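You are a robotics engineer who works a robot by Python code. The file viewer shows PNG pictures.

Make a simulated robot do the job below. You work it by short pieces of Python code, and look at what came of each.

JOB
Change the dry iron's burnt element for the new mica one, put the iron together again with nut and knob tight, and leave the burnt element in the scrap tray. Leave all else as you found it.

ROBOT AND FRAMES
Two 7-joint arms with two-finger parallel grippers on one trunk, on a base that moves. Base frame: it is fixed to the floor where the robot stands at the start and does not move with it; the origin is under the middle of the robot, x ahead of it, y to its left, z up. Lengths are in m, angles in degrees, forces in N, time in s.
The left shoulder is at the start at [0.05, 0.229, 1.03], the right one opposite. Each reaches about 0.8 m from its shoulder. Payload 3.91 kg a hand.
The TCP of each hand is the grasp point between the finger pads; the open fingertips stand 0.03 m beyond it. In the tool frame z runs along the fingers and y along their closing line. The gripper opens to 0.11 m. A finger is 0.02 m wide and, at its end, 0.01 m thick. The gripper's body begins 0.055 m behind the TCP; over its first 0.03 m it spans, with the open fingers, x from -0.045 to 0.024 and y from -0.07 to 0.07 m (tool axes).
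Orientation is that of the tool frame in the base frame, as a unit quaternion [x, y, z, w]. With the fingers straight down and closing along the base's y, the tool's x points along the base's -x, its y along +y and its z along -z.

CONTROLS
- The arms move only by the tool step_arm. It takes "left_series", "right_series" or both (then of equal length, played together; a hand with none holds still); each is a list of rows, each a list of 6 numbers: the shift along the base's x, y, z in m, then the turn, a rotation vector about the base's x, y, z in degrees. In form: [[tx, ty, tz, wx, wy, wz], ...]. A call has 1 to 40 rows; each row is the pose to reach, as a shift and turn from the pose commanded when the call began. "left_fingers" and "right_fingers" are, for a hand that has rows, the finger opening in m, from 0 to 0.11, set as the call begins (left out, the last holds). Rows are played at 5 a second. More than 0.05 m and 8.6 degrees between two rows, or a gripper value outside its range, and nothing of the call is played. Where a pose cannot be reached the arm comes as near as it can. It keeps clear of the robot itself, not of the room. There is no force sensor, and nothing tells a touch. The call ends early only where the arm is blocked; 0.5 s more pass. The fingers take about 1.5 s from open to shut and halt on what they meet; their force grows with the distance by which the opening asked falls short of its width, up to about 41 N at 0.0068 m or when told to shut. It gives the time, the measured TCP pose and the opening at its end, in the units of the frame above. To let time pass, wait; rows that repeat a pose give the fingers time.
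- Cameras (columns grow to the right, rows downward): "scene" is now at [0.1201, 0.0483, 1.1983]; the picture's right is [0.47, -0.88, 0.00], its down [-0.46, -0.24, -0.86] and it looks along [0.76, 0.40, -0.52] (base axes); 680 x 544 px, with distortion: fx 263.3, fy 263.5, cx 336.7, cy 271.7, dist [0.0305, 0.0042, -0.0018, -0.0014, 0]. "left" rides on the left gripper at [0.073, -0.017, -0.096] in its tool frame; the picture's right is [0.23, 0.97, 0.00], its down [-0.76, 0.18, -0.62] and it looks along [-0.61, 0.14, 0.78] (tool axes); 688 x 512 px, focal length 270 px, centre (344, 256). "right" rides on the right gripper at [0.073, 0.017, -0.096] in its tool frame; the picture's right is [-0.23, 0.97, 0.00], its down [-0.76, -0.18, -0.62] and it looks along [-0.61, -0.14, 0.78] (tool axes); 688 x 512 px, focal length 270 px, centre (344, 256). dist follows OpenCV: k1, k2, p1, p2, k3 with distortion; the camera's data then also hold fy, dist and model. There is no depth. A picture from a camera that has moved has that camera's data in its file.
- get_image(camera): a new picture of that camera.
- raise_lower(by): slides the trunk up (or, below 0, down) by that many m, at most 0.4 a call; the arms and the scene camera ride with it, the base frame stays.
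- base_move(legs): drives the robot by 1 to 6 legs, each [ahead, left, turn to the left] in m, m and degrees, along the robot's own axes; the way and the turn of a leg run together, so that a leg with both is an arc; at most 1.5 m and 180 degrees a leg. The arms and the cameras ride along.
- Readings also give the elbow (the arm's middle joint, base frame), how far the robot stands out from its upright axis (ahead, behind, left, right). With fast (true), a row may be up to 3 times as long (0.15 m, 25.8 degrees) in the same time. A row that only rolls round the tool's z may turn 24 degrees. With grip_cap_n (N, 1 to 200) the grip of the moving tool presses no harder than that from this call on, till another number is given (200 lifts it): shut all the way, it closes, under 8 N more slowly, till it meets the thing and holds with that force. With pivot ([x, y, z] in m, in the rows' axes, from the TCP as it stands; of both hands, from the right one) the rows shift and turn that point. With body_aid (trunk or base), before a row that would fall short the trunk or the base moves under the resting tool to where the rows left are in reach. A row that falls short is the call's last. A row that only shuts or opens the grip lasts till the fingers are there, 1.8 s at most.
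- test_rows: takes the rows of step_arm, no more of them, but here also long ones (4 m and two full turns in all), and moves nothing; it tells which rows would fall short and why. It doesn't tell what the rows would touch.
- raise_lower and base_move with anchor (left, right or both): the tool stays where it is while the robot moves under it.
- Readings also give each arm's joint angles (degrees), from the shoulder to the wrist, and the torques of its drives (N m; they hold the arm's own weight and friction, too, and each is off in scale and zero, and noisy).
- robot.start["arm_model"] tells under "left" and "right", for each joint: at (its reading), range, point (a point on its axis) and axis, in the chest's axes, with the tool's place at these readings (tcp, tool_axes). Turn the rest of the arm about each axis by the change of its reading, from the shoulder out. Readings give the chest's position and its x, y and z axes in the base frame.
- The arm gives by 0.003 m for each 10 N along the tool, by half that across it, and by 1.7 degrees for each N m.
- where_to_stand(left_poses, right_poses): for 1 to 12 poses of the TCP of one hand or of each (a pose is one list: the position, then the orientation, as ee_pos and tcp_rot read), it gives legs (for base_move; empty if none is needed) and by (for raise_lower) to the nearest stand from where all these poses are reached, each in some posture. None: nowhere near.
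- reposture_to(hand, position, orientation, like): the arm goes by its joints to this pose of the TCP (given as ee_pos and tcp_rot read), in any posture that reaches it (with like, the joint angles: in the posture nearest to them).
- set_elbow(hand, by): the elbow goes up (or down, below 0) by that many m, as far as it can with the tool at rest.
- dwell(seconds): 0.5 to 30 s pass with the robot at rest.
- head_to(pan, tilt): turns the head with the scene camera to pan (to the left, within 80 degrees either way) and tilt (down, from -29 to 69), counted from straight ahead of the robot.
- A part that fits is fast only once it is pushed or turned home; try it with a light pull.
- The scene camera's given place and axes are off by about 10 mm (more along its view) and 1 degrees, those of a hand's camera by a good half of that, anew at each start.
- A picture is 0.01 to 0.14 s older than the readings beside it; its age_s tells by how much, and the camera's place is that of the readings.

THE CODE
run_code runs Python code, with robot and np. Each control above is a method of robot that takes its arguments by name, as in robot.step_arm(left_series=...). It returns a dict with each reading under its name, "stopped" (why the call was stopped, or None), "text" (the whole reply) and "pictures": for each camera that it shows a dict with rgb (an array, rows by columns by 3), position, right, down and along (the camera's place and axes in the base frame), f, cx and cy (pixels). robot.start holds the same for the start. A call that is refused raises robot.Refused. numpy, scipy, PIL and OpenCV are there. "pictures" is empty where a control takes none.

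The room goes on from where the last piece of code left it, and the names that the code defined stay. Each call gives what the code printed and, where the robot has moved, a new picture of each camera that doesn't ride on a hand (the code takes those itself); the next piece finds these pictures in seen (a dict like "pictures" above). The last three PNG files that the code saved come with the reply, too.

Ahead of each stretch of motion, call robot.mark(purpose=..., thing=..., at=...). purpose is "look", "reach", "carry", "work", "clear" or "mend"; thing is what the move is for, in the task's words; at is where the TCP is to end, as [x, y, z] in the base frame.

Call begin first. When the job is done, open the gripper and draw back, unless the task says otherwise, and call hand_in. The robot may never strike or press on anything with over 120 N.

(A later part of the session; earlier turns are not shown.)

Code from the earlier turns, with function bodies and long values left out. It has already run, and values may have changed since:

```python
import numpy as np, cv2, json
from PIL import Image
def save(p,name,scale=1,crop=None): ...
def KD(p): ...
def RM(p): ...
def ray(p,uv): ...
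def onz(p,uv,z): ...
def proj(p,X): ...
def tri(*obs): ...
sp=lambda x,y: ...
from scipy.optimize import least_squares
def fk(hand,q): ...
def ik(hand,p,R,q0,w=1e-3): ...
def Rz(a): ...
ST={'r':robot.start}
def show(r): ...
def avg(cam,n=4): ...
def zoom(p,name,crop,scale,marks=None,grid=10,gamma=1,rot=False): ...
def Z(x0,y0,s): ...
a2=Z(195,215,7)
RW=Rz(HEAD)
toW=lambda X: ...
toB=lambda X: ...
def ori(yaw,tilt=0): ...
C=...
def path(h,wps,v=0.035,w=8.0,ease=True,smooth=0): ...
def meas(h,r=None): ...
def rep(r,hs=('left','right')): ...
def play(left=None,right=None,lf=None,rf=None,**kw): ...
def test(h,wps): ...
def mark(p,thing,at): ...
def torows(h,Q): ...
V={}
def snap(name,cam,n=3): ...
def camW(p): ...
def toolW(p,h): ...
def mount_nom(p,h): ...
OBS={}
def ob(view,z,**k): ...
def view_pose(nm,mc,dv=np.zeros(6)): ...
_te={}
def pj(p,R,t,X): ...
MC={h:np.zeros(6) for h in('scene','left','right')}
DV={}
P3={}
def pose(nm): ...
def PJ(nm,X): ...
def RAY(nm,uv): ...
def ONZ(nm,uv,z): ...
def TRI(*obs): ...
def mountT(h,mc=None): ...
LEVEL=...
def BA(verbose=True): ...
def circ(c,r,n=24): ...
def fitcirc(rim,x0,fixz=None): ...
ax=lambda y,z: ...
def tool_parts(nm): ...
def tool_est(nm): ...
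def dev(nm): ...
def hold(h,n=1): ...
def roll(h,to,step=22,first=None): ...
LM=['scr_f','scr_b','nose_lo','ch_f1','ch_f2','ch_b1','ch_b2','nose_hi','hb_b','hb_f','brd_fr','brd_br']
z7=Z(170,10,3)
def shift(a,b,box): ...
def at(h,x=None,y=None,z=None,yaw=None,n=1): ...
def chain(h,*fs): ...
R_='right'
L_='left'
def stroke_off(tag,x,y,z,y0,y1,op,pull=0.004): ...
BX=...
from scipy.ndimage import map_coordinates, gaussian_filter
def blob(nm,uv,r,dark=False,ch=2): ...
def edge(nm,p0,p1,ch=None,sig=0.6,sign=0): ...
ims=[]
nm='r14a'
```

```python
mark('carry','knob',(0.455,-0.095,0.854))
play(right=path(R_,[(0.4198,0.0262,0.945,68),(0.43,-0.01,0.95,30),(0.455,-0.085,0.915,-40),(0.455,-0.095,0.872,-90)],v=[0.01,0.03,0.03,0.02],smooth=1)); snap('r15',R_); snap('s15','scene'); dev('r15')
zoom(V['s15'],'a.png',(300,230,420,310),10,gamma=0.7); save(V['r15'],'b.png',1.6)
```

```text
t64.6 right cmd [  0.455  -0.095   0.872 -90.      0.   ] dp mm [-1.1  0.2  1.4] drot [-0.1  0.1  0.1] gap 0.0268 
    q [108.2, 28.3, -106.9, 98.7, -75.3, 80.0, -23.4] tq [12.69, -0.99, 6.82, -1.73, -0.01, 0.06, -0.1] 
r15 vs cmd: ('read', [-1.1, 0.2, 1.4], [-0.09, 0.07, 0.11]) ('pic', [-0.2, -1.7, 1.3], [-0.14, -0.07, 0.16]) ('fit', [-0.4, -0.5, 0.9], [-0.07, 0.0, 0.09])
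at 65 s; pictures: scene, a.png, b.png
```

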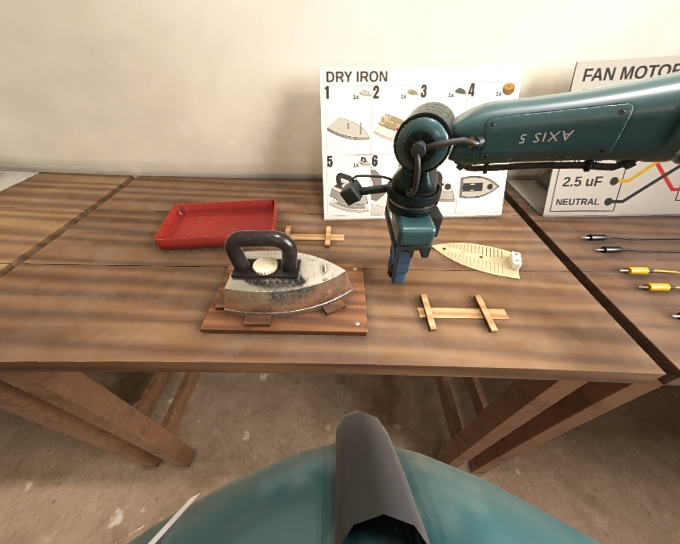

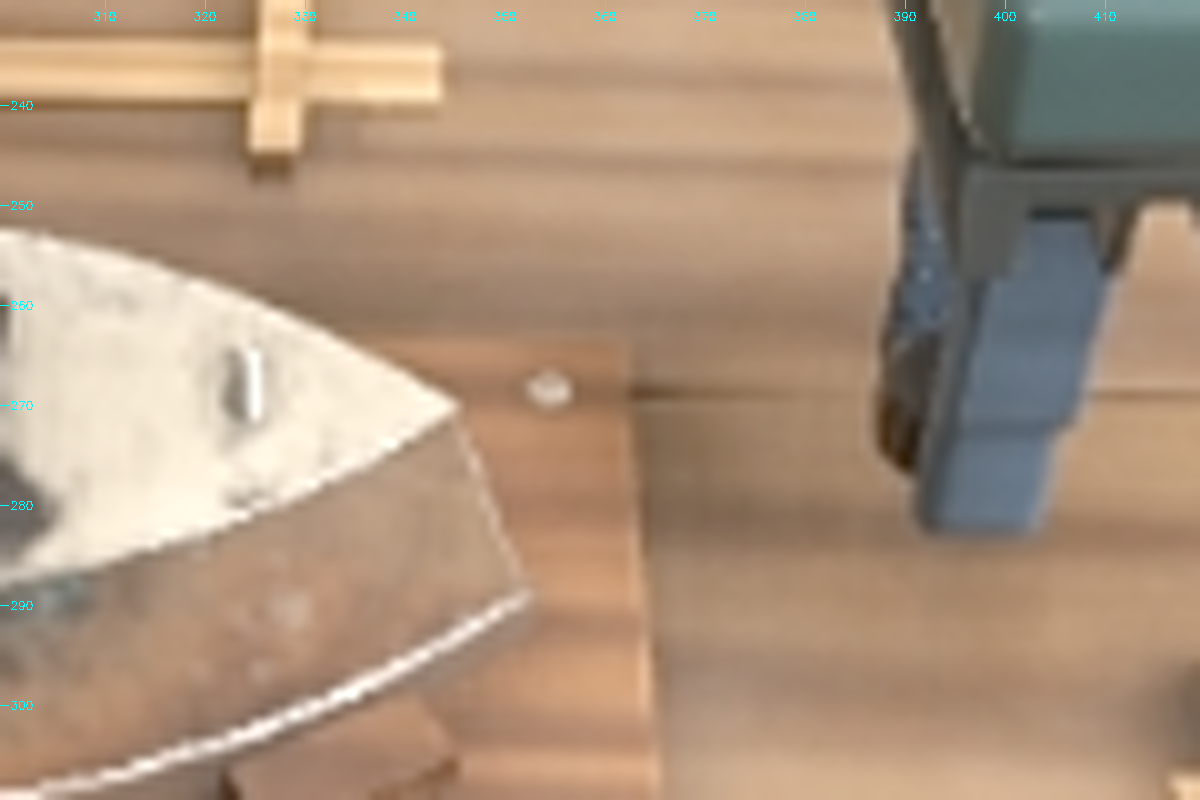

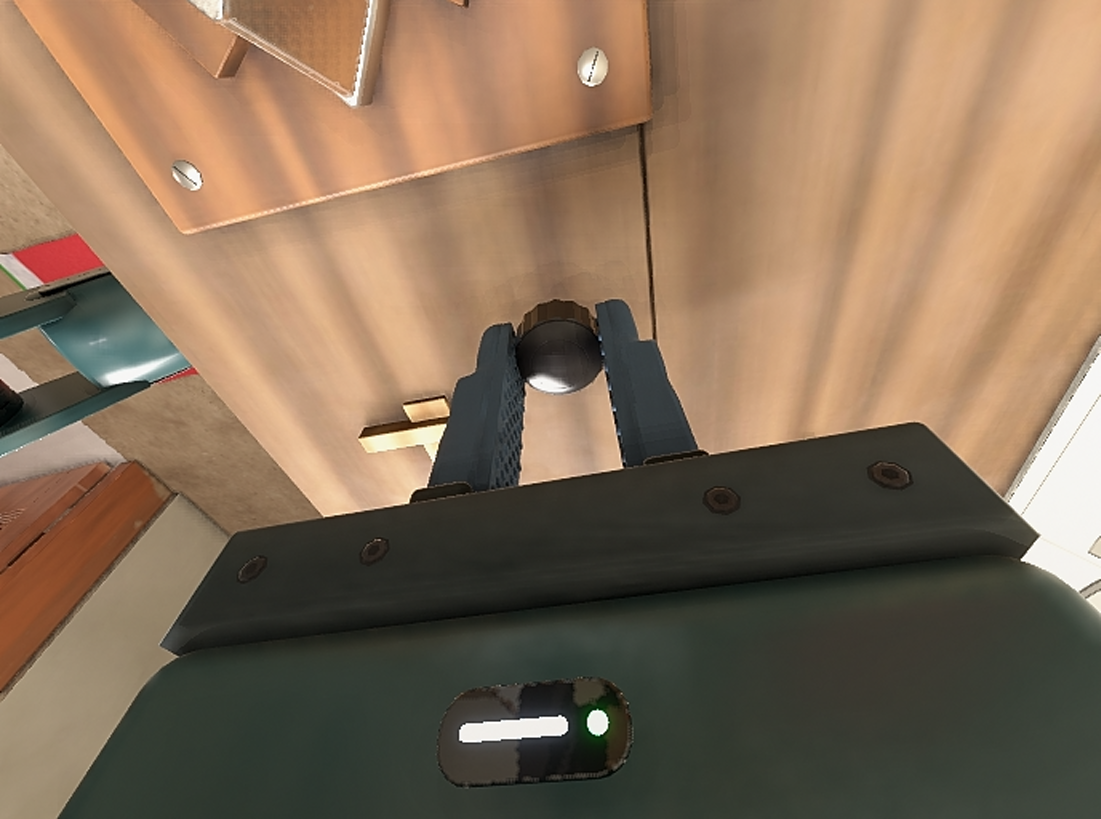

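```python
def subcorner(nm,uv,w=3):
    g=cv2.cvtColor(V[nm]['rgb'],cv2.COLOR_RGB2GRAY); p=np.array([[uv]],np.float32)
    return cv2.cornerSubPix(g,p,(w,w),(-1,-1),(3,50,1e-3))[0,0].astype(float)
def screws(nm):
    for k in('scr_f','scr_b'):
        u=PJ(nm,P3[k]); r=int(np.ceil(np.abs(PJ(nm,circ(P3[k],0.0045))-u).max()))+2
        if not(r+3<u[0]<685-r and r+3<u[1]<300): continue
        b=blob(nm,u,r)
        if b is not None and np.linalg.norm(b-u)<4: OBS[(nm,k)]=b; print(nm,k,b.round(1),(b-u).round(1))
for nm in('r5','r6','r9','r10','r13','r14','r15'): screws(nm); V[nm]['w']=(0.3,1,1)
_te.clear()
zoom(V['r15'],'a.png',(90,0,420,300),4,marks=PJ('r15',[P3[k] for k in LM+['q1','q2','q7','q8']]))
```

```text
r5 scr_f [412.4  43.9] [-1.2  0. ]
r5 scr_b [231.2 131.7] [-0.9  0. ]
r6 scr_f [435.1 214. ] [ 1.1 -0.6]
r6 scr_b [396.3  34.7] [1.5 0.6]
r9 scr_f [414.4  44.8] [ 1.3 -2. ]
r9 scr_b [235.  132.9] [ 1.1 -1.2]
r10 scr_f [370.6  28.4] [-2.3 -1.1]
r10 scr_b [236.8 170.4] [-1.3  1. ]
r13 scr_f [378.   27.8] [-0.4 -1.9]
r13 scr_b [236.2 161.4] [-0.7  0.5]
r14 scr_f [384.6  31.8] [-0.5 -1.7]
r14 scr_b [236.3 154.5] [-1.3 -0. ]
r15 scr_f [118.3 110.7] [-0.5  1.2]
r15 scr_b [370.2  42.1] [-0.4 -0.5]
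at 65 s; pictures: a.png
```

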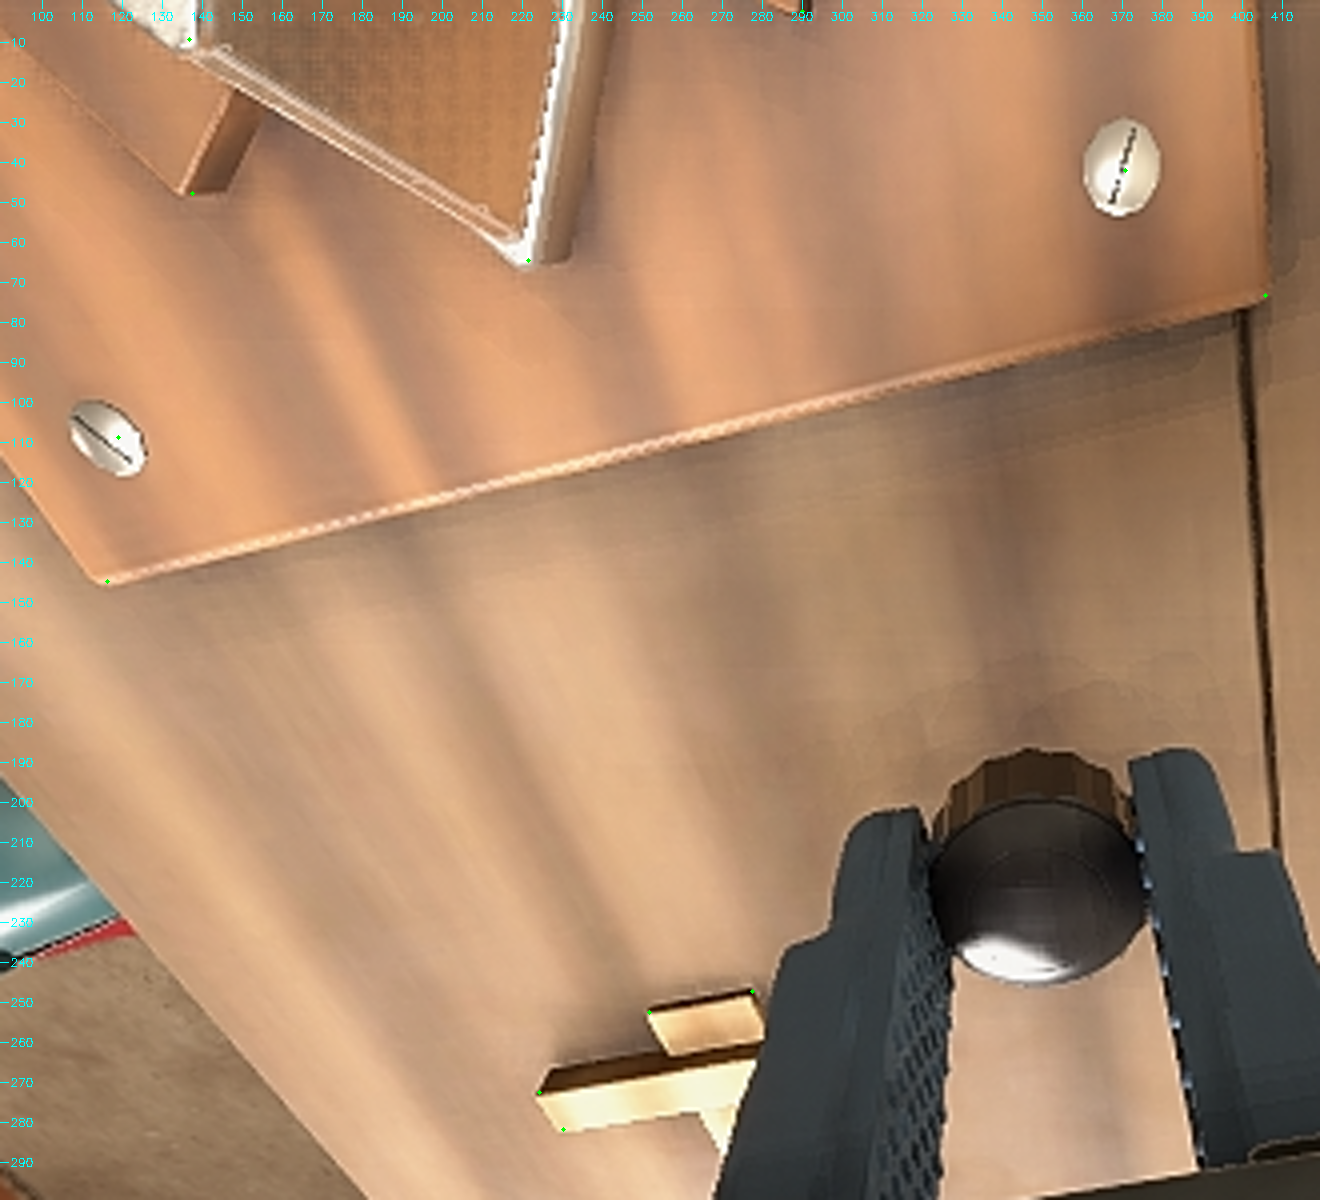

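```python
def screws(nm,pr=True):
    for k in('scr_f','scr_b'):
        u=PJ(nm,P3[k]); r=int(np.ceil(np.abs(PJ(nm,circ(P3[k],0.0045))-u).max()))+4
        if not(r<u[0]<687-r and r<u[1]<300): OBS.pop((nm,k),None); continue
        x0,y0=int(u[0])-r,int(u[1])-r; P=V[nm]['rgb'][y0:y0+2*r+1,x0:x0+2*r+1].astype(np.float32)
        P=cv2.resize(P,None,fx=4,fy=4,interpolation=cv2.INTER_LINEAR); s=(P[...,2]+5)/(P[...,0]+5)
        bg=np.median(np.r_[s[0],s[-1],s[:,0],s[:,-1]]); fg=np.percentile(s,92)
        m=(s>bg+(fg-bg)*0.35).astype(np.uint8); cs,_=cv2.findContours(m,cv2.RETR_EXTERNAL,cv2.CHAIN_APPROX_NONE)
        if not cs: continue
        M=cv2.moments(cv2.convexHull(max(cs,key=cv2.contourArea)))
        if M['m00']<50: continue
        b=np.array([x0+(M['m10']/M['m00']+.5)/4-.5,y0+(M['m01']/M['m00']+.5)/4-.5])
        if np.linalg.norm(b-u)<4:
            if pr: print(nm,k,b.round(1),(b-u).round(1),'old',OBS.get((nm,k),np.zeros(2)).round(1))
            OBS[(nm,k)]=b
for nm in('r2','r3','r4','r5','r6','r7','r9','r10','r13','r14','r15'): screws(nm)
z15=Z(90,0,4)
ob('r15',z15,q1=(752,993),q2=(647,1013),q7=(537,1094),q8=(561,1132),ch_f1=(181,193),nose_lo=(524,264),nose_hi=(186,45))
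V['r7']['w']=(0.3,1,1);_te.clear()
BA(['scr_f','scr_b','nose_lo','nose_hi','knob_top','q1','q7','e_h1','ch_f1'])
def zdrop(nm,X,uv):
    s=least_squares(lambda z:PJ(nm,[X[0],X[1],z[0]])-uv,[X[2]],x_scale=1e-3); return s.x[0],s.fun.round(1)
print('table',zdrop('r15',P3['q7'],z15(551,1068)),'board',zdrop('r15',P3['ch_f1'],z15(224,192)),'sole bottom',zdrop('r15',P3['nose_lo'],z15(568,261)))
def inhand(h,uv,z):
    R,t=mountT(h);d=R@np.array([(uv[0]-344)/V['r1' if h=='right' else 'l0']['f'],(uv[1]-256)/V['r1' if h=='right' else 'l0']['f'],1]);return t+d*(z-t[2])/d[2]
def PH(h,X): return pj(dict(f=V['r1' if h=='right' else 'l0']['f'],cx=344.,cy=256.),*mountT(h),np.array(X,float)).squeeze()
rimk=[z15(*u) for u in[(932,890),(950,945),(1000,980),(1050,984),(1110,955),(1143,890),(1125,830),(1080,802),(1030,798),(975,815),(945,850)]]
s=least_squares(lambda x:[np.linalg.norm(inhand(R_,u,x[2])[:2]-x[:2])-0.014 for u in rimk],[0,0,0.018],x_scale=1e-3);print('knob rim in hand',s.x)
for z in(0.028,0.030,0.032,0.034,0.036): print(z,PH(R_,circ([s.x[0],s.x[1],z],0.014,72))[:,1].min(),z15(1035,749))
```

```text
r2 scr_f [356.5 201.1] [-0.4  0.1] old [356.6 200.9]
r2 scr_b [342.1  59.7] [-0.3  0.4] old [342.2  59.6]
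r3 scr_f [434.1  99.7] [-0. -0.] old [434.   99.4]
r3 scr_b [282.3  75.5] [-0.2  0.1] old [282.2  75.4]
r4 scr_f [410.   45.6] [ 0.3 -0.3] old [409.9  45.9]
r4 scr_b [228.1 132.9] [-0.2 -0.2] old [228.1 132.9]
r5 scr_f [413.1  44.8] [-0.   1.3] old [412.4  43.9]
r5 scr_b [231.5 132. ] [-0.1  0.6] old [231.2 131.7]
r6 scr_f [434.5 214.7] [0.8 0.5] old [435.1 214. ]
r6 scr_b [395.3  34.8] [0.9 1.8] old [396.3  34.7]
r7 scr_f [365.4  24.2] [-0.8 -0.1] old [365.3  24.7]
r7 scr_b [236.4 172.9] [0.  0.7] old [236. 173.]
r9 scr_f [414.9  45.8] [ 2.5 -1.2] old [414.4  44.8]
r9 scr_b [235.1 133.2] [ 1.7 -1.3] old [235.  132.9]
r10 scr_f [371.4  29.7] [-1.7  0.1] old [370.6  28.4]
r10 scr_b [236.9 170.4] [-1.3  0.8] old [236.8 170.4]
r13 scr_f [378.7  29.3] [ 0.3 -0.1] old [378.   27.8]
r13 scr_b [236.3 161.4] [-0.2  0.6] old [236.2 161.4]
r14 scr_f [385.2  33. ] [ 0.2 -0.5] old [384.6  31.8]
r14 scr_b [236.6 154.6] [-1.   0.1] old [236.3 154.5]
r15 scr_f [116.4 109.4] [-2.6  0.6] old [118.3 110.7]
r15 scr_b [369.9  41.3] [-0.9 -0.8] old [370.2  42.1]
cost 60.86489763141878 n 456 finger [0.0099 0.0298 0.0007]
scene [-5.2  0.5  6.6] [ 0.78 -0.17  0.08] +- [1.6 1.9 1.5] [0.19 0.18 0.17]
left [-0.9 -3.7  5.6] [ 0.06 -0.07  0.1 ] +- [1.  1.1 1. ] [0.37 0.37 0.2 ]
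right [-3.9  4.1 -3.2] [-0.19  0.43  0.2 ] +- [0.3 0.8 1. ] [0.09 0.1  0.09]
S1 rms 0.26 dv [ 0.1 -0.1  0.1] [ 0.07 -0.02 -0.04] [('nose_hi', [0.0, -1.1])]
S2 rms 0.24 dv [ 0.   0.2 -0.1] [-0.03  0.02  0.05] []
r0 rms 0.1 dv [ 0.1 -0.  -0. ] [-0.   -0.01 -0.01] []
r1 rms 0.13 dv [ 0.1  0.5 -0.1] [ 0.06 -0.01 -0.02] []
r10 rms 0.17 dv [-0.6  0.3 -0.1] [ 0.04  0.06 -0.06] []
r13 rms 0.1 dv [-0.  -0.1 -0.1] [-0.    0.01 -0.  ] []
r14 rms 0.27 dv [-0.1  0.2 -0.2] [0.03 0.02 0.04] []
r15 rms 0.16 dv [ 0.  -0.3 -0.1] [-0.09 -0.02 -0.04] []
r2 rms 0.23 dv [-0.5 -0.4 -0.2] [0.01 0.04 0.05] [('knob_top', [1.1, -0.0])]
r3 rms 0.21 dv [ 0.2 -0.   0.7] [-0.05 -0.02 -0.01] []
r4 rms 0.23 dv [-0.3  0.1 -0.4] [0.01 0.01 0.06] []
r5 rms 0.22 dv [-0.3 -0.3  0.1] [-0.03  0.02  0.05] []
r6 rms 0.15 dv [0.2 0.2 0.1] [ 0.01 -0.01 -0.02] []
r7 rms 0.27 dv [ 0.1 -0.4  0.1] [-0.01  0.01 -0.12] []
r9 rms 0.28 dv [0.9 0.1 0.2] [ 0.   -0.11  0.07] []
scr_f [ 0.3586 -0.0245  0.8311] [0.3 0.2 1.3]
scr_b [ 0.4788 -0.0266  0.8311] [0.2 0.2 1.3]
nose_lo [ 0.4186 -0.0202  0.8421] [0.2 0.2 1.4]
nose_hi [ 0.4189 -0.0062  0.8829] [0.2 0.2 1.3]
knob_top [0.4202 0.0264 0.9021] [0.3 0.4 1.4]
e_h1 [ 0.5498 -0.2135  0.821 ] [0.7 0.6 1.5]
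ch_f1 [ 0.3869 -0.0074  0.8379] [0.2 0.2 1.4]
q1 [ 0.3967 -0.1252  0.821 ] [0.3 0.4 1.4]
q7 [ 0.3519 -0.1348  0.8261] [0.4 0.4 1.4]
table (np.float64(0.8186394072262626), array([-0.2, -0.1])) board (np.float64(0.8304503983178776), array([-0., -0.])) sole bottom (np.float64(0.8285768322702528), array([-0.4, -2. ]))
knob rim in hand [-0.0006 -0.0003  0.0185]
0.028 190.56654160076835 (348.375, 186.875)
0.03 188.88631968502224 (348.375, 186.875)
0.032 187.2431131545137 (348.375, 186.875)
0.034 185.63571215918398 (348.375, 186.875)
0.036 184.06295900608274 (348.375, 186.875)
at 65 s; pictures: none, as the robot has not moved
```

```python
play(right=path(R_,[(0.455,-0.095,0.858,-90),(0.455,-0.095,0.8522,-90)],v=[0.008,0.003],ease=False)); snap('r16',R_); dev('r16')
print(shift('r15','r16',(330,186,370,246)))
def pnp(nm,sg=None):
    ks=[n for (v,n) in OBS if v==nm and n in P3]; X=np.array([P3[k] for k in ks]);U=np.array([OBS[(nm,k)] for k in ks])
    sg=sg or V[nm].get('sg',(0.0006,0.12))
    s=least_squares(lambda d:np.r_[((pj(V[nm],*view_pose(nm,MC[V[nm]['cam']],d),X)-U)/0.3).ravel(),d[:3]/sg[0],d[3:]/np.radians(sg[1])],np.zeros(6),x_scale=1e-3)
    DV[nm]=s.x; print(nm,'pnp',dict(zip(ks,(np.atleast_2d(PJ(nm,X))-U).round(1).tolist()))); dev(nm)
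V['r16']['w']=(0.3,1,1);_te.clear();screws('r16'); pnp('r16')
```

```text
t65.6 right cmd [  0.455   -0.095    0.8522 -90.       0.    ] dp mm [-0.6 -0.4  2.4] drot [-0.2 -0.   0.1] gap 0.0268 
    q [106.3, 28.2, -107.9, 98.9, -77.2, 78.2, -23.0] tq [11.01, -1.28, 5.65, -1.21, -0.22, -0.27, -0.04] 
r16 vs cmd: ('read', [-0.6, -0.4, 2.4], [-0.16, -0.01, 0.11]) ('pic', [0.7, -0.4, 2.6], [0.04, -0.01, 0.17]) ('fit', [0.0, -0.3, 1.7], [-0.04, -0.01, 0.09])
[-0.06 -0.4   0.91]
r16 scr_f [ 87.3 118.9] [-0.5 -1.3] old [0. 0.]
r16 scr_b [374.1  43.4] [ 0.9 -1.3] old [0. 0.]
r16 pnp {'scr_f': [0.0, 0.1], 'scr_b': [-0.0, -0.0]}
r16 vs cmd: ('read', [-0.6, -0.4, 2.4], [-0.16, -0.01, 0.11]) ('pic', [0.7, -0.4, 2.6], [0.04, -0.01, 0.17]) ('fit', [-0.2, -0.7, 2.0], [-0.07, -0.01, 0.19])
at 66 s; pictures: scene
```

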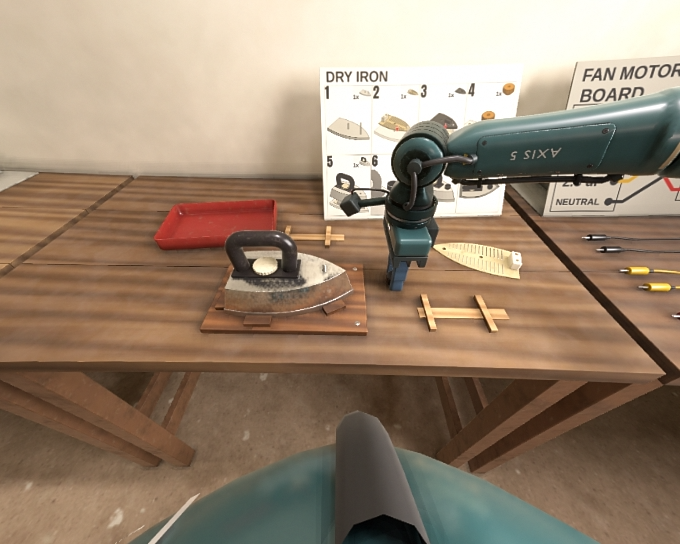

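```python
KNOB_REST=np.array([0.4549,-0.0955,0.8545])
mark('clear','knob',(0.41,-0.12,0.96))
play(right=chain(R_,lambda:at(R_,z=0.8540,n=3),lambda:path(R_,[(0.455,-0.095,0.895,-90),(0.41,-0.12,0.96,-180)],v=[0.02,0.03],smooth=1)),rf=0.044)
snap('r17',R_); snap('s17','scene')
CH=toW(ST['r']['chest position']); print(CH)
def IKW(h,p,q0): 
    q,er=ik(h,np.array(p[:3])-CH,(RW.inv()*ori(p[3],p[4] if len(p)>4 else 0)).as_matrix(),q0); return q,er
q0=np.array(ST['r']['left_joint angles'])
for seed in([110,25,-90,100,75,-100,0],[125,25,-105,100,60,-95,0],[95,30,-80,100,85,-100,0]):
    q1,er=IKW(L_,(0.42,0.105,1.02,90),seed); print(q1.round(),er,fk(L_,q1)[2][3]+CH)
    print(np.array([np.r_[fk(L_,q0+(q1-q0)*t)[0]+CH,fk(L_,q0+(q1-q0)*t)[1][2,2]] for t in np.linspace(0,1,7)]).round(2).tolist())
save(V['r17'],'a.png',1.6); zoom(V['s17'],'b.png',(300,230,420,310),10,gamma=0.7)
```

```text
t69.6 right cmd [   0.41   -0.12    0.96 -180.      0.  ] dp mm [-1.6 -0.5 -0.3] drot [ 0.1  0.1 -0.1] gap 0.0439 
    q [127.0, 33.4, -112.4, 107.1, -60.8, 81.4, 65.4] tq [11.49, -0.92, 5.86, -2.52, -0.19, -0.06, -0.02] 
[-0.0017  0.0006  1.0283]
[ 126.   30. -103.   98.  121.  -92.  154.] 0.000417387492762431 [0.2754 0.3678 1.1889]
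[[0.3, 0.45, 1.02, -1.0], [0.33, 0.43, 0.98, -0.96], [0.37, 0.37, 0.96, -0.89], [0.4, 0.29, 0.97, -0.86], [0.42, 0.21, 0.99, -0.89], [0.42, 0.14, 1.0, -0.96], [0.42, 0.11, 1.02, -1.0]]
[ 136.   27. -116.   98.  129.  -85.  149.] 0.00039217611946580947 [0.2529 0.3544 1.2259]
[[0.3, 0.45, 1.02, -1.0], [0.33, 0.42, 0.98, -0.95], [0.37, 0.35, 0.96, -0.87], [0.4, 0.27, 0.97, -0.83], [0.41, 0.18, 0.99, -0.87], [0.41, 0.12, 1.0, -0.95], [0.42, 0.11, 1.02, -1.0]]
[118.  31. -92.  98. 115. -99. 158.] 0.000433931052600147 [0.2928 0.3721 1.1562]
[[0.3, 0.45, 1.02, -1.0], [0.32, 0.43, 0.98, -0.97], [0.36, 0.38, 0.96, -0.91], [0.4, 0.31, 0.96, -0.88], [0.42, 0.23, 0.98, -0.91], [0.42, 0.15, 1.0, -0.96], [0.42, 0.11, 1.02, -1.0]]
at 70 s; pictures: scene, a.png, b.png
```

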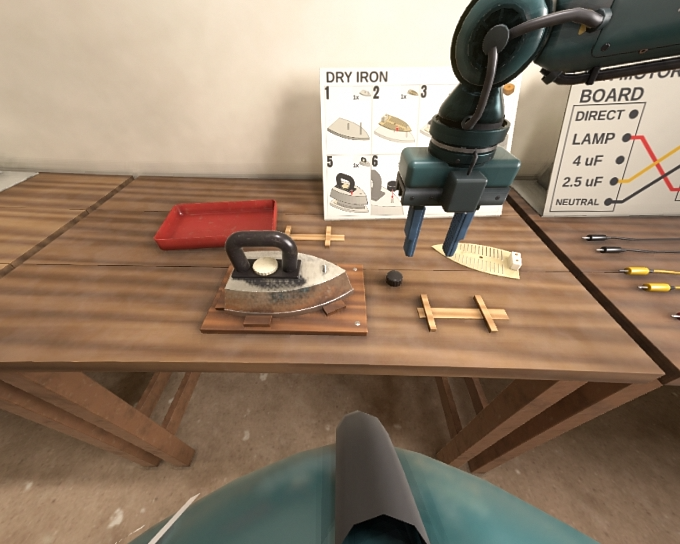

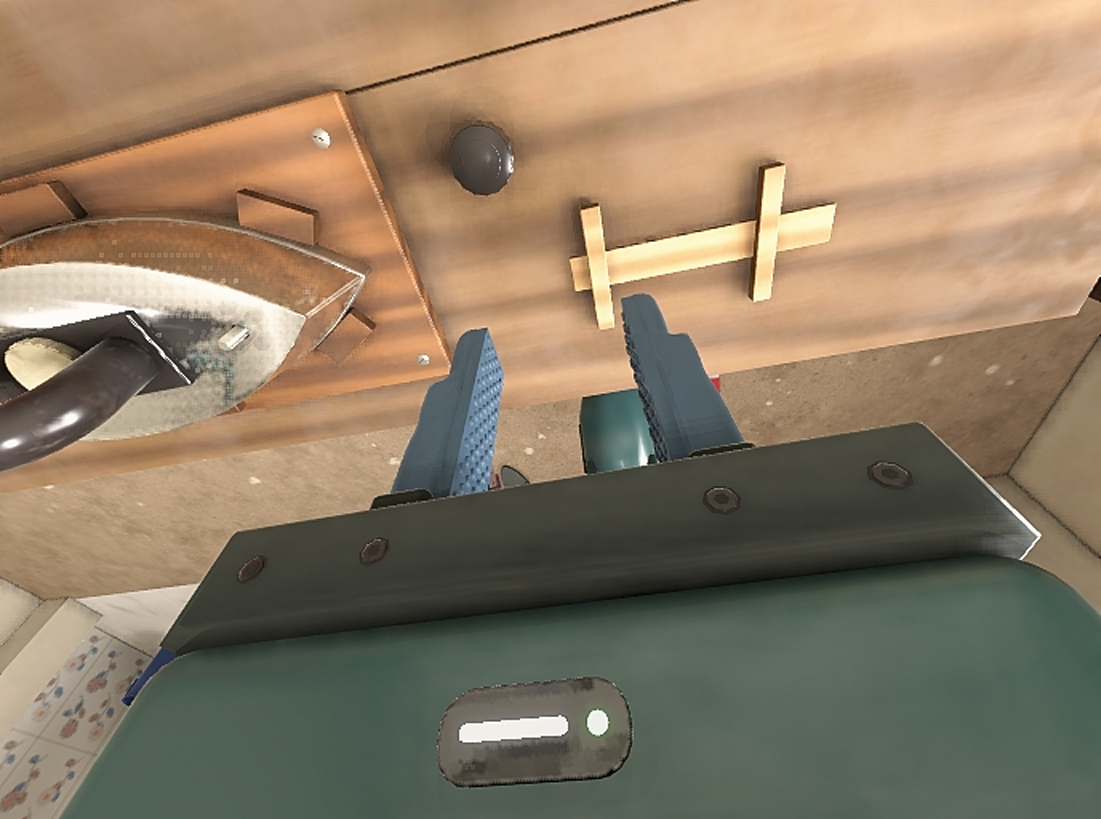

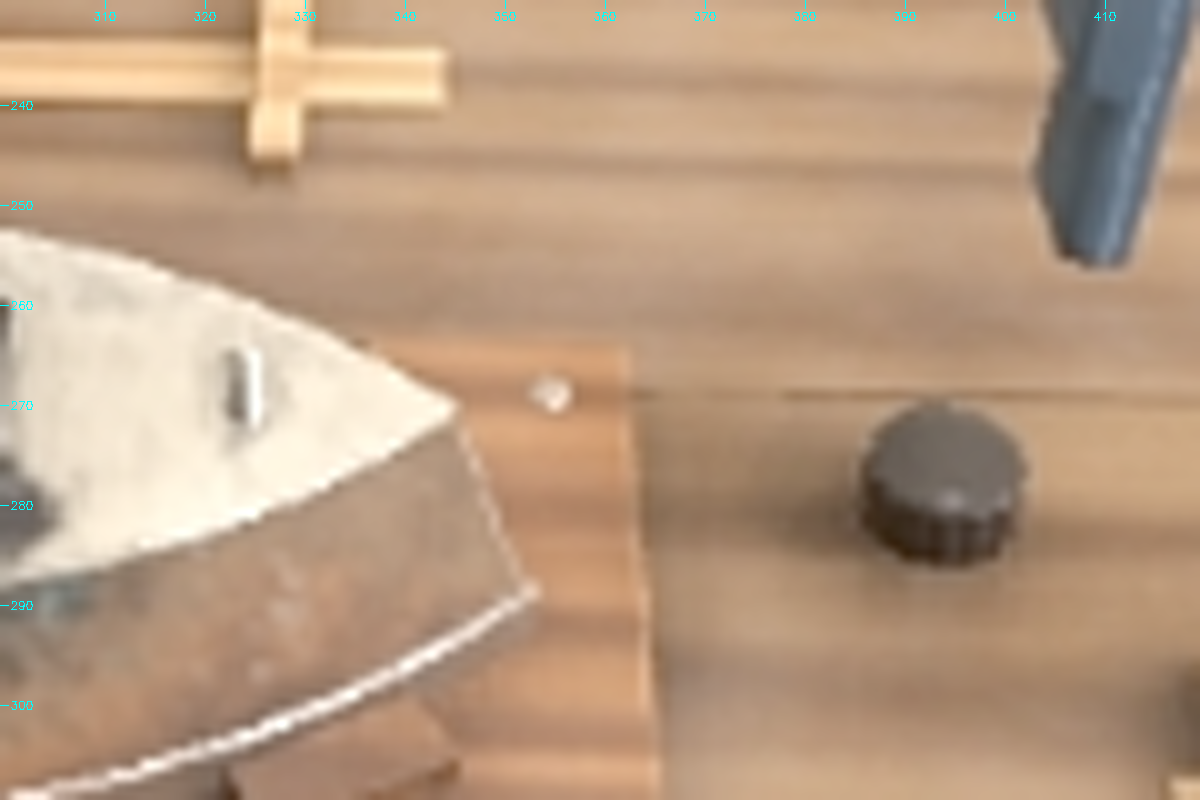

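```python
tgt=np.array([0.42,0.115,1.05,90,0])
q1,er=IKW(L_,tgt,[126,30,-103,98,121,-92,154]); print(q1.round(),er)
print(np.array([fk(L_,q0+(q1-q0)*t)[0]+CH for t in np.linspace(0,1,9)]).round(3).tolist())
mark('reach','cover (by its handle)',(0.421,0.105,0.95))
r=robot.reposture_to(hand='left',position=[float(x) for x in toB(tgt[:3])],orientation=[float(x) for x in ori(90).as_quat()],like=[float(x) for x in q1])
C[L_]=tgt.copy(); rep(r); snap('l1',L_); snap('s_l1','scene'); dev('l1')
zoom(V['l1'],'a.png',(200,0,500,300),3,marks=PJ('l1',[P3[k] for k in LM]+[[0.4197,0.0266,0.883]]))
zoom(V['r17'],'b.png',(100,170,200,250),10)
```

```text
[ 128.   31. -102.   95.  123.  -96.  152.] 2.035981858320484e-05
[[0.302, 0.452, 1.024], [0.317, 0.441, 0.995], [0.344, 0.408, 0.975], [0.375, 0.358, 0.969], [0.4, 0.299, 0.978], [0.416, 0.238, 0.995], [0.421, 0.183, 1.014], [0.42, 0.141, 1.032], [0.42, 0.115, 1.05]]
t73.5 left cmd [ 0.42   0.115  1.05  90.     0.   ] dp mm [-0.2  0.5  0. ] drot [0.2 0.1 0.1] gap 0.1101 
    q [126.1, 31.1, -98.6, 95.2, 121.4, -97.8, 153.9] tq [11.44, -0.32, 5.7, -3.38, -0.04, -0.03, -0.03] 
t73.5 right cmd [   0.41   -0.12    0.96 -180.      0.  ] dp mm [-1.2 -0.4  0.2] drot [ 0.2 -0.1  0.3] gap 0.0439 
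    q [126.7, 33.4, -112.2, 107.1, -61.0, 81.5, 65.3] tq [11.14, -0.81, 6.06, -2.65, -0.08, 0.04, -0.04] 
l1 vs cmd: ('read', [-0.2, 0.5, 0.0], [0.24, 0.1, 0.11]) ('pic', [-0.7, 0.7, 0.0], [0.34, 0.03, 0.09]) ('fit', [-0.3, 0.4, 0.0], [0.19, 0.04, 0.07])
at 74 s; pictures: scene, a.png, b.png
```

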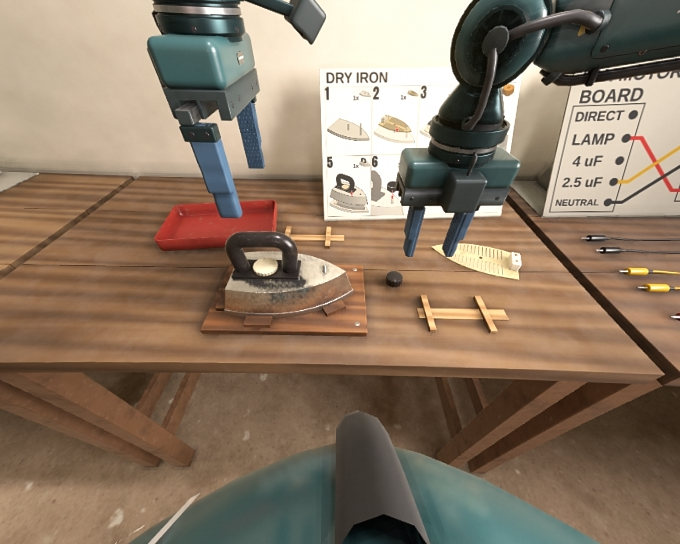

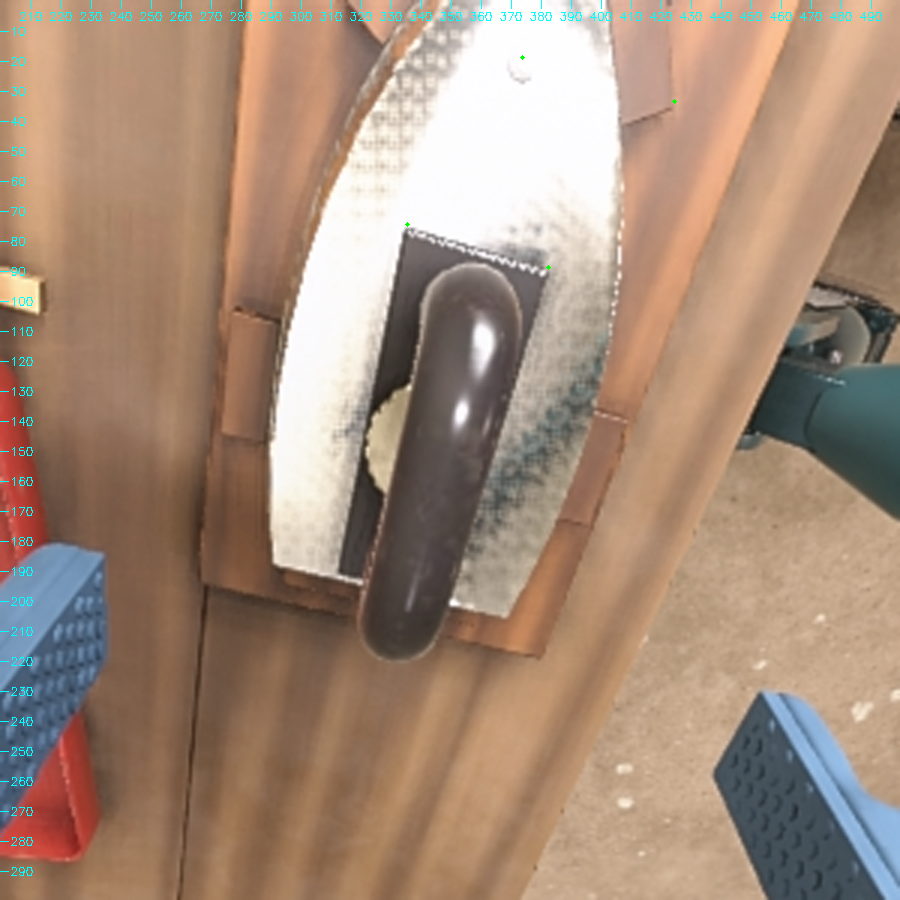

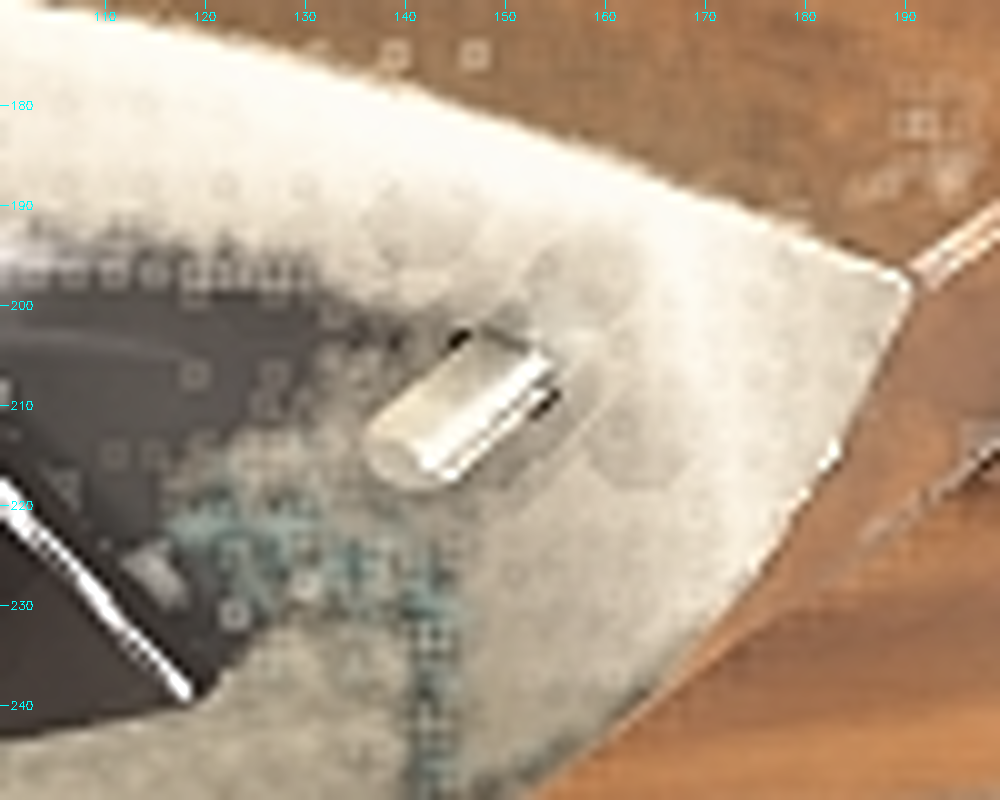

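```python
zl1=Z(200,0,3)
ob('l1',zl1,ch_f2=(673,106),hb_b=(406,230),hb_f=(548,273),brd_bl=(201,582),brd_fl=(543,657),heel_hi_b=(274,565),heel_hi=(510,618),stud1=(521,68),cr_b1=(233,312),cr_b2=(222,435),cr_f1=(628,422),cr_f2=(588,525))
ob('r2',Z(35,55,5),cr_b1=(671,82),cr_b2=(430,121))
ob('S2',a2,cr_f1=(524,767),cr_f2=(338,764))
ob('r7',z7,cr_f1=(965,536),cr_f2=(1022,637))
z17=Z(100,170,10); screws('r17'); ob('r17',z17,stud1=(405,460),nose_hi=(912,283),hb_f=(190,697))
ob('s17',Z(300,230,10),stud1=(245,353),nose_hi=(458,406),nose_lo=(538,594),scr_b=(551,394))
ob('r17',Z(0,0,1.6),q3=(836,203),q4=(830,242),q7=(598,329),q8=(614,327),q11=(752,301),q12=(770,298))
LEVEL+=[['ch_f1','cr_b1','cr_b2','cr_f1','cr_f2'],['nose_hi','heel_hi','heel_hi_b'],['hb_b','hb_f']]
BA(['scr_f','scr_b','nose_lo','nose_hi','stud1','hb_b','hb_f','heel_hi','heel_hi_b','brd_fl','brd_bl','cr_b1','cr_b2','cr_f1','cr_f2'])
for a,b in(((421,330),(521,330)),((398,450),(492,450)),((371,560),(464,560))):
    A=ONZ('l1',zl1(*a),0.944);B=ONZ('l1',zl1(*b),0.944);print(A,B,(A+B)/2)
```

```text
r17 scr_f [263.9 224.2] [-0.2 -0.8] old [0. 0.]
r17 scr_b [200.2  86. ] [ 0.8 -1.1] old [0. 0.]
cost 94.42134586834032 n 565 finger [0.0099 0.0298 0.0007]
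scene [-6.6  2.4  6.5] [ 0.94 -0.06 -0.06] +- [1.4 1.7 1.4] [0.17 0.16 0.14]
left [-1.1 -3.2  5.7] [0.31 0.01 0.07] +- [0.6 0.9 1. ] [0.18 0.18 0.13]
right [-4.   4.  -3.4] [-0.22  0.45  0.2 ] +- [0.3 0.8 0.9] [0.08 0.09 0.08]
S1 rms 0.28 dv [ 0.  -0.2  0.1] [ 0.07 -0.01 -0.02] [('nose_hi', [0.1, -1.1])]
S2 rms 0.26 dv [ 0.4 -0.1 -0.2] [-0.03  0.01  0.  ] []
l1 rms 0.36 dv [-0.  -0.2 -0.2] [-0.02 -0.01  0.02] [('stud1', [1.2, -0.2])]
r0 rms 0.09 dv [0.1 0.  0. ] [ 0.   -0.02 -0.  ] []
r1 rms 0.13 dv [0.  0.6 0. ] [ 0.06 -0.02 -0.08] []
r10 rms 0.19 dv [-0.6  0.4 -0.1] [ 0.04  0.07 -0.07] []
r13 rms 0.11 dv [-0.  -0.  -0.1] [ 0.    0.01 -0.01] []
r14 rms 0.26 dv [-0.1  0.2 -0.2] [0.04 0.02 0.03] []
r15 rms 0.16 dv [ 0.1 -0.3 -0.2] [-0.09 -0.01 -0.08] []
r16 rms 0.07 dv [-0.1 -0.3 -0.1] [-0.02 -0.01  0.05] []
r17 rms 0.32 dv [-0.   0.1  0.2] [ 0.11 -0.01  0.2 ] []
r2 rms 0.25 dv [-0.3 -0.2 -0.2] [-0.03  0.03 -0.03] [('knob_top', [1.1, -0.0])]
r3 rms 0.22 dv [ 0.3 -0.   0.7] [-0.06 -0.01 -0.03] []
r4 rms 0.23 dv [-0.3  0.2 -0.4] [0.01 0.02 0.05] []
r5 rms 0.2 dv [-0.3 -0.2  0.1] [-0.03  0.03  0.05] []
r6 rms 0.19 dv [0.3 0.2 0. ] [ 0.02 -0.03 -0.02] []
r7 rms 0.27 dv [ 0.  -0.3  0.2] [ 0.01  0.03 -0.12] []
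r9 rms 0.26 dv [0.9 0.2 0.2] [ 0.   -0.11  0.06] []
s17 rms 0.39 dv [-0.3  0.4 -0.1] [-0.01 -0.    0.03] []
scr_f [ 0.3586 -0.0244  0.831 ] [0.2 0.2 1.2]
scr_b [ 0.4789 -0.0265  0.8309] [0.2 0.2 1.3]
brd_fl [0.3484 0.2099 0.8294] [0.6 0.8 1.3]
nose_lo [ 0.4186 -0.0201  0.8418] [0.2 0.2 1.3]
nose_hi [ 0.419  -0.0061  0.8829] [0.2 0.2 1.2]
heel_hi [0.3805 0.1688 0.8831] [0.5 0.6 1.3]
hb_b [0.4395 0.0652 0.8877] [0.3 0.4 1.3]
hb_f [0.4011 0.0657 0.8874] [0.3 0.4 1.3]
heel_hi_b [0.4632 0.1678 0.8831] [0.4 0.6 1.3]
brd_bl [0.4965 0.2085 0.8296] [0.6 0.8 1.3]
stud1 [0.4195 0.0279 0.8944] [0.3 0.3 1.3]
cr_b1 [0.4907 0.1044 0.8377] [0.4 0.5 1.3]
cr_b2 [0.4912 0.1439 0.8376] [0.4 0.6 1.3]
cr_f1 [0.3513 0.1071 0.8378] [0.4 0.5 1.3]
cr_f2 [0.3525 0.1458 0.8376] [0.4 0.6 1.3]
[0.4322 0.077  0.944 ] [0.4112 0.0721 0.944 ] [0.4217 0.0746 0.944 ]
[0.4319 0.1028 0.944 ] [0.4105 0.0978 0.944 ] [0.4212 0.1003 0.944 ]
[0.4332 0.1311 0.944 ] [0.41   0.1257 0.944 ] [0.4216 0.1284 0.944 ]
at 74 s; pictures: none, as the robot has not moved
```

```python
play(left=path(L_,[(0.4210,0.103,1.0,89.1),(0.4210,0.103,0.952,89.1)],v=[0.025,0.018]),lf=0.042); snap('l2',L_); dev('l2'); snap('r18',R_)
zoom(V['l2'],'a.png',(200,0,500,300),3,marks=PJ('l2',[P3[k] for k in LM+['stud1','cr_b1','cr_f1']]+[[0.4212,y,0.944] for y in(0.09,0.103,0.115)]))
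```

```text
t75.2 left cmd [ 0.421  0.103  0.952 89.1    0.   ] dp mm [-0.8 -3.   0.6] drot [ 0.2  0.  -0. ] gap 0.0424 
    q [118.1, 31.3, -103.8, 103.6, 113.4, -86.2, 157.8] tq [11.84, 0.73, 5.74, -2.36, -0.11, 0.14, 0.02] 
l2 vs cmd: ('read', [-0.8, -3.0, 0.6], [0.16, 0.01, -0.04]) ('pic', [0.3, -1.5, -0.6], [0.09, -0.05, 0.08]) ('fit', [-0.2, -1.5, 0.0], [0.09, -0.01, 0.01])
at 75 s; pictures: scene, a.png
```

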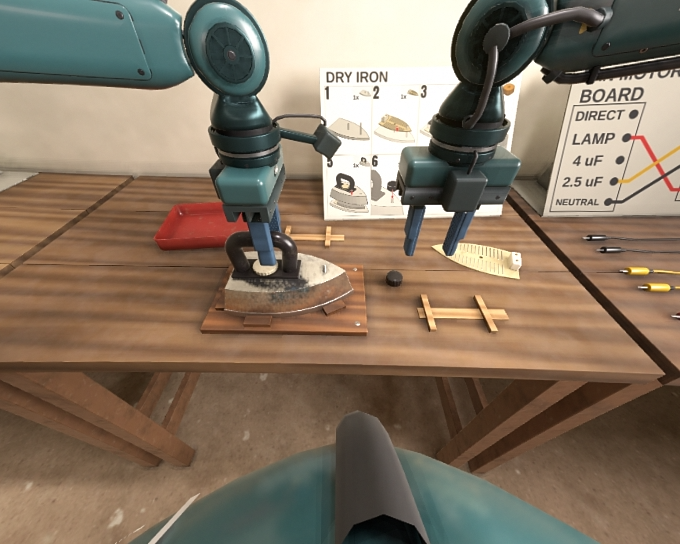

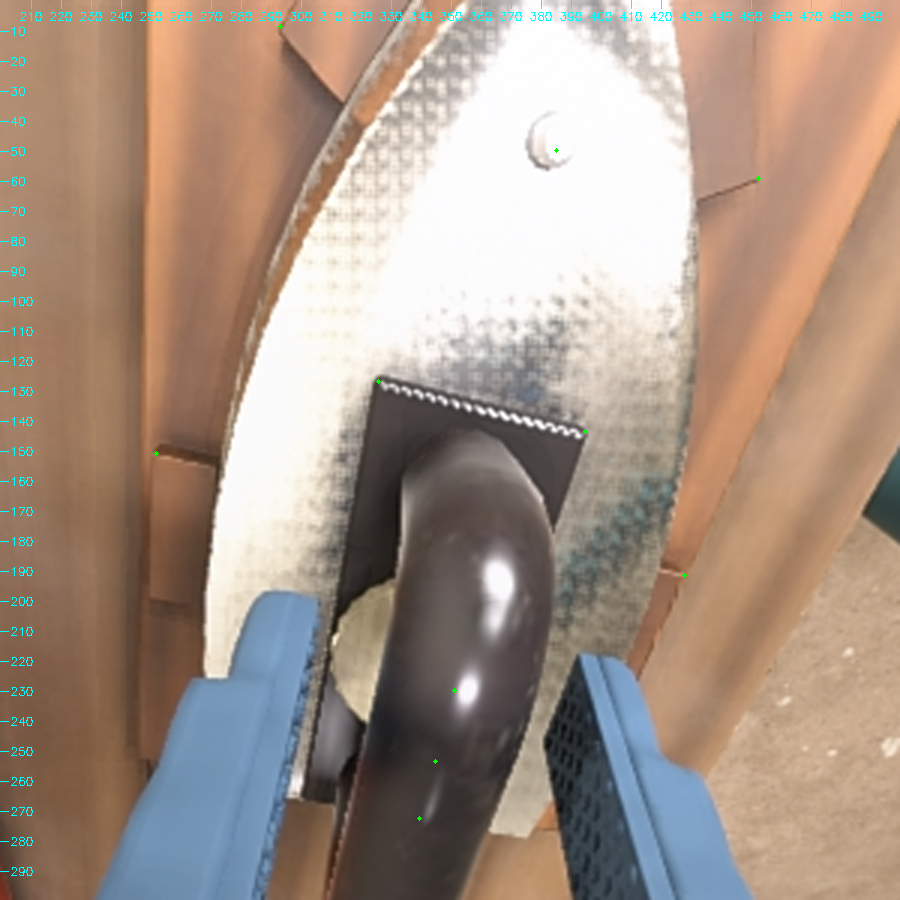

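```python
play(left=hold(L_,1),lf=0.0); snap('l3',L_); dev('l3'); snap('r19',R_)
mark('carry','cover',(0.421,0.37,0.93))
play(left=path(L_,[(0.4210,0.1025,0.969,89.1)],v=0.004)); snap('l4',L_); dev('l4'); snap('r20',R_); snap('s20','scene')
zoom(V['l4'],'a.png',(200,0,500,300),3); zoom(V['s20'],'b.png',(195,215,375,345),6); zoom(V['r20'],'c.png',(0,90,260,300),4)
print(shift('l3','l4',(318,118,402,150)))
```

```text
t75.9 left cmd [ 0.421  0.103  0.952 89.1    0.   ] dp mm [-0.8 -2.9  0.4] drot [ 0.2 -0.2 -0. ] gap 0.0219 
    q [118.1, 31.3, -103.8, 103.7, 113.4, -86.1, 157.8] tq [12.08, 0.52, 5.92, -2.11, 0.03, 0.01, 0.02] 
l3 vs cmd: ('read', [-0.8, -2.9, 0.4], [0.17, -0.15, -0.04]) ('pic', [0.3, -1.4, -0.8], [0.08, -0.06, 0.08]) ('fit', [-0.2, -1.4, -0.1], [0.08, -0.07, 0.01])
t77.4 left cmd [ 0.421   0.1025  0.969  89.1     0.    ] dp mm [ 0.  -0.2  0.5] drot [ 0.2  0.  -0. ] gap 0.0216 
    q [119.3, 31.3, -102.5, 102.5, 114.9, -88.2, 157.1] tq [13.73, -0.37, 6.87, -3.25, 0.02, -0.04, -0.02] 
l4 vs cmd: ('read', [0.0, -0.2, 0.5], [0.16, 0.01, -0.04]) ('pic', [-1.8, 0.8, -1.3], [0.23, 0.05, -0.0]) ('fit', [-0.6, 0.2, -0.3], [0.13, 0.02, -0.02])
[ 0.   -0.04  0.99]
at 77 s; pictures: scene, a.png, b.png, c.png
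```

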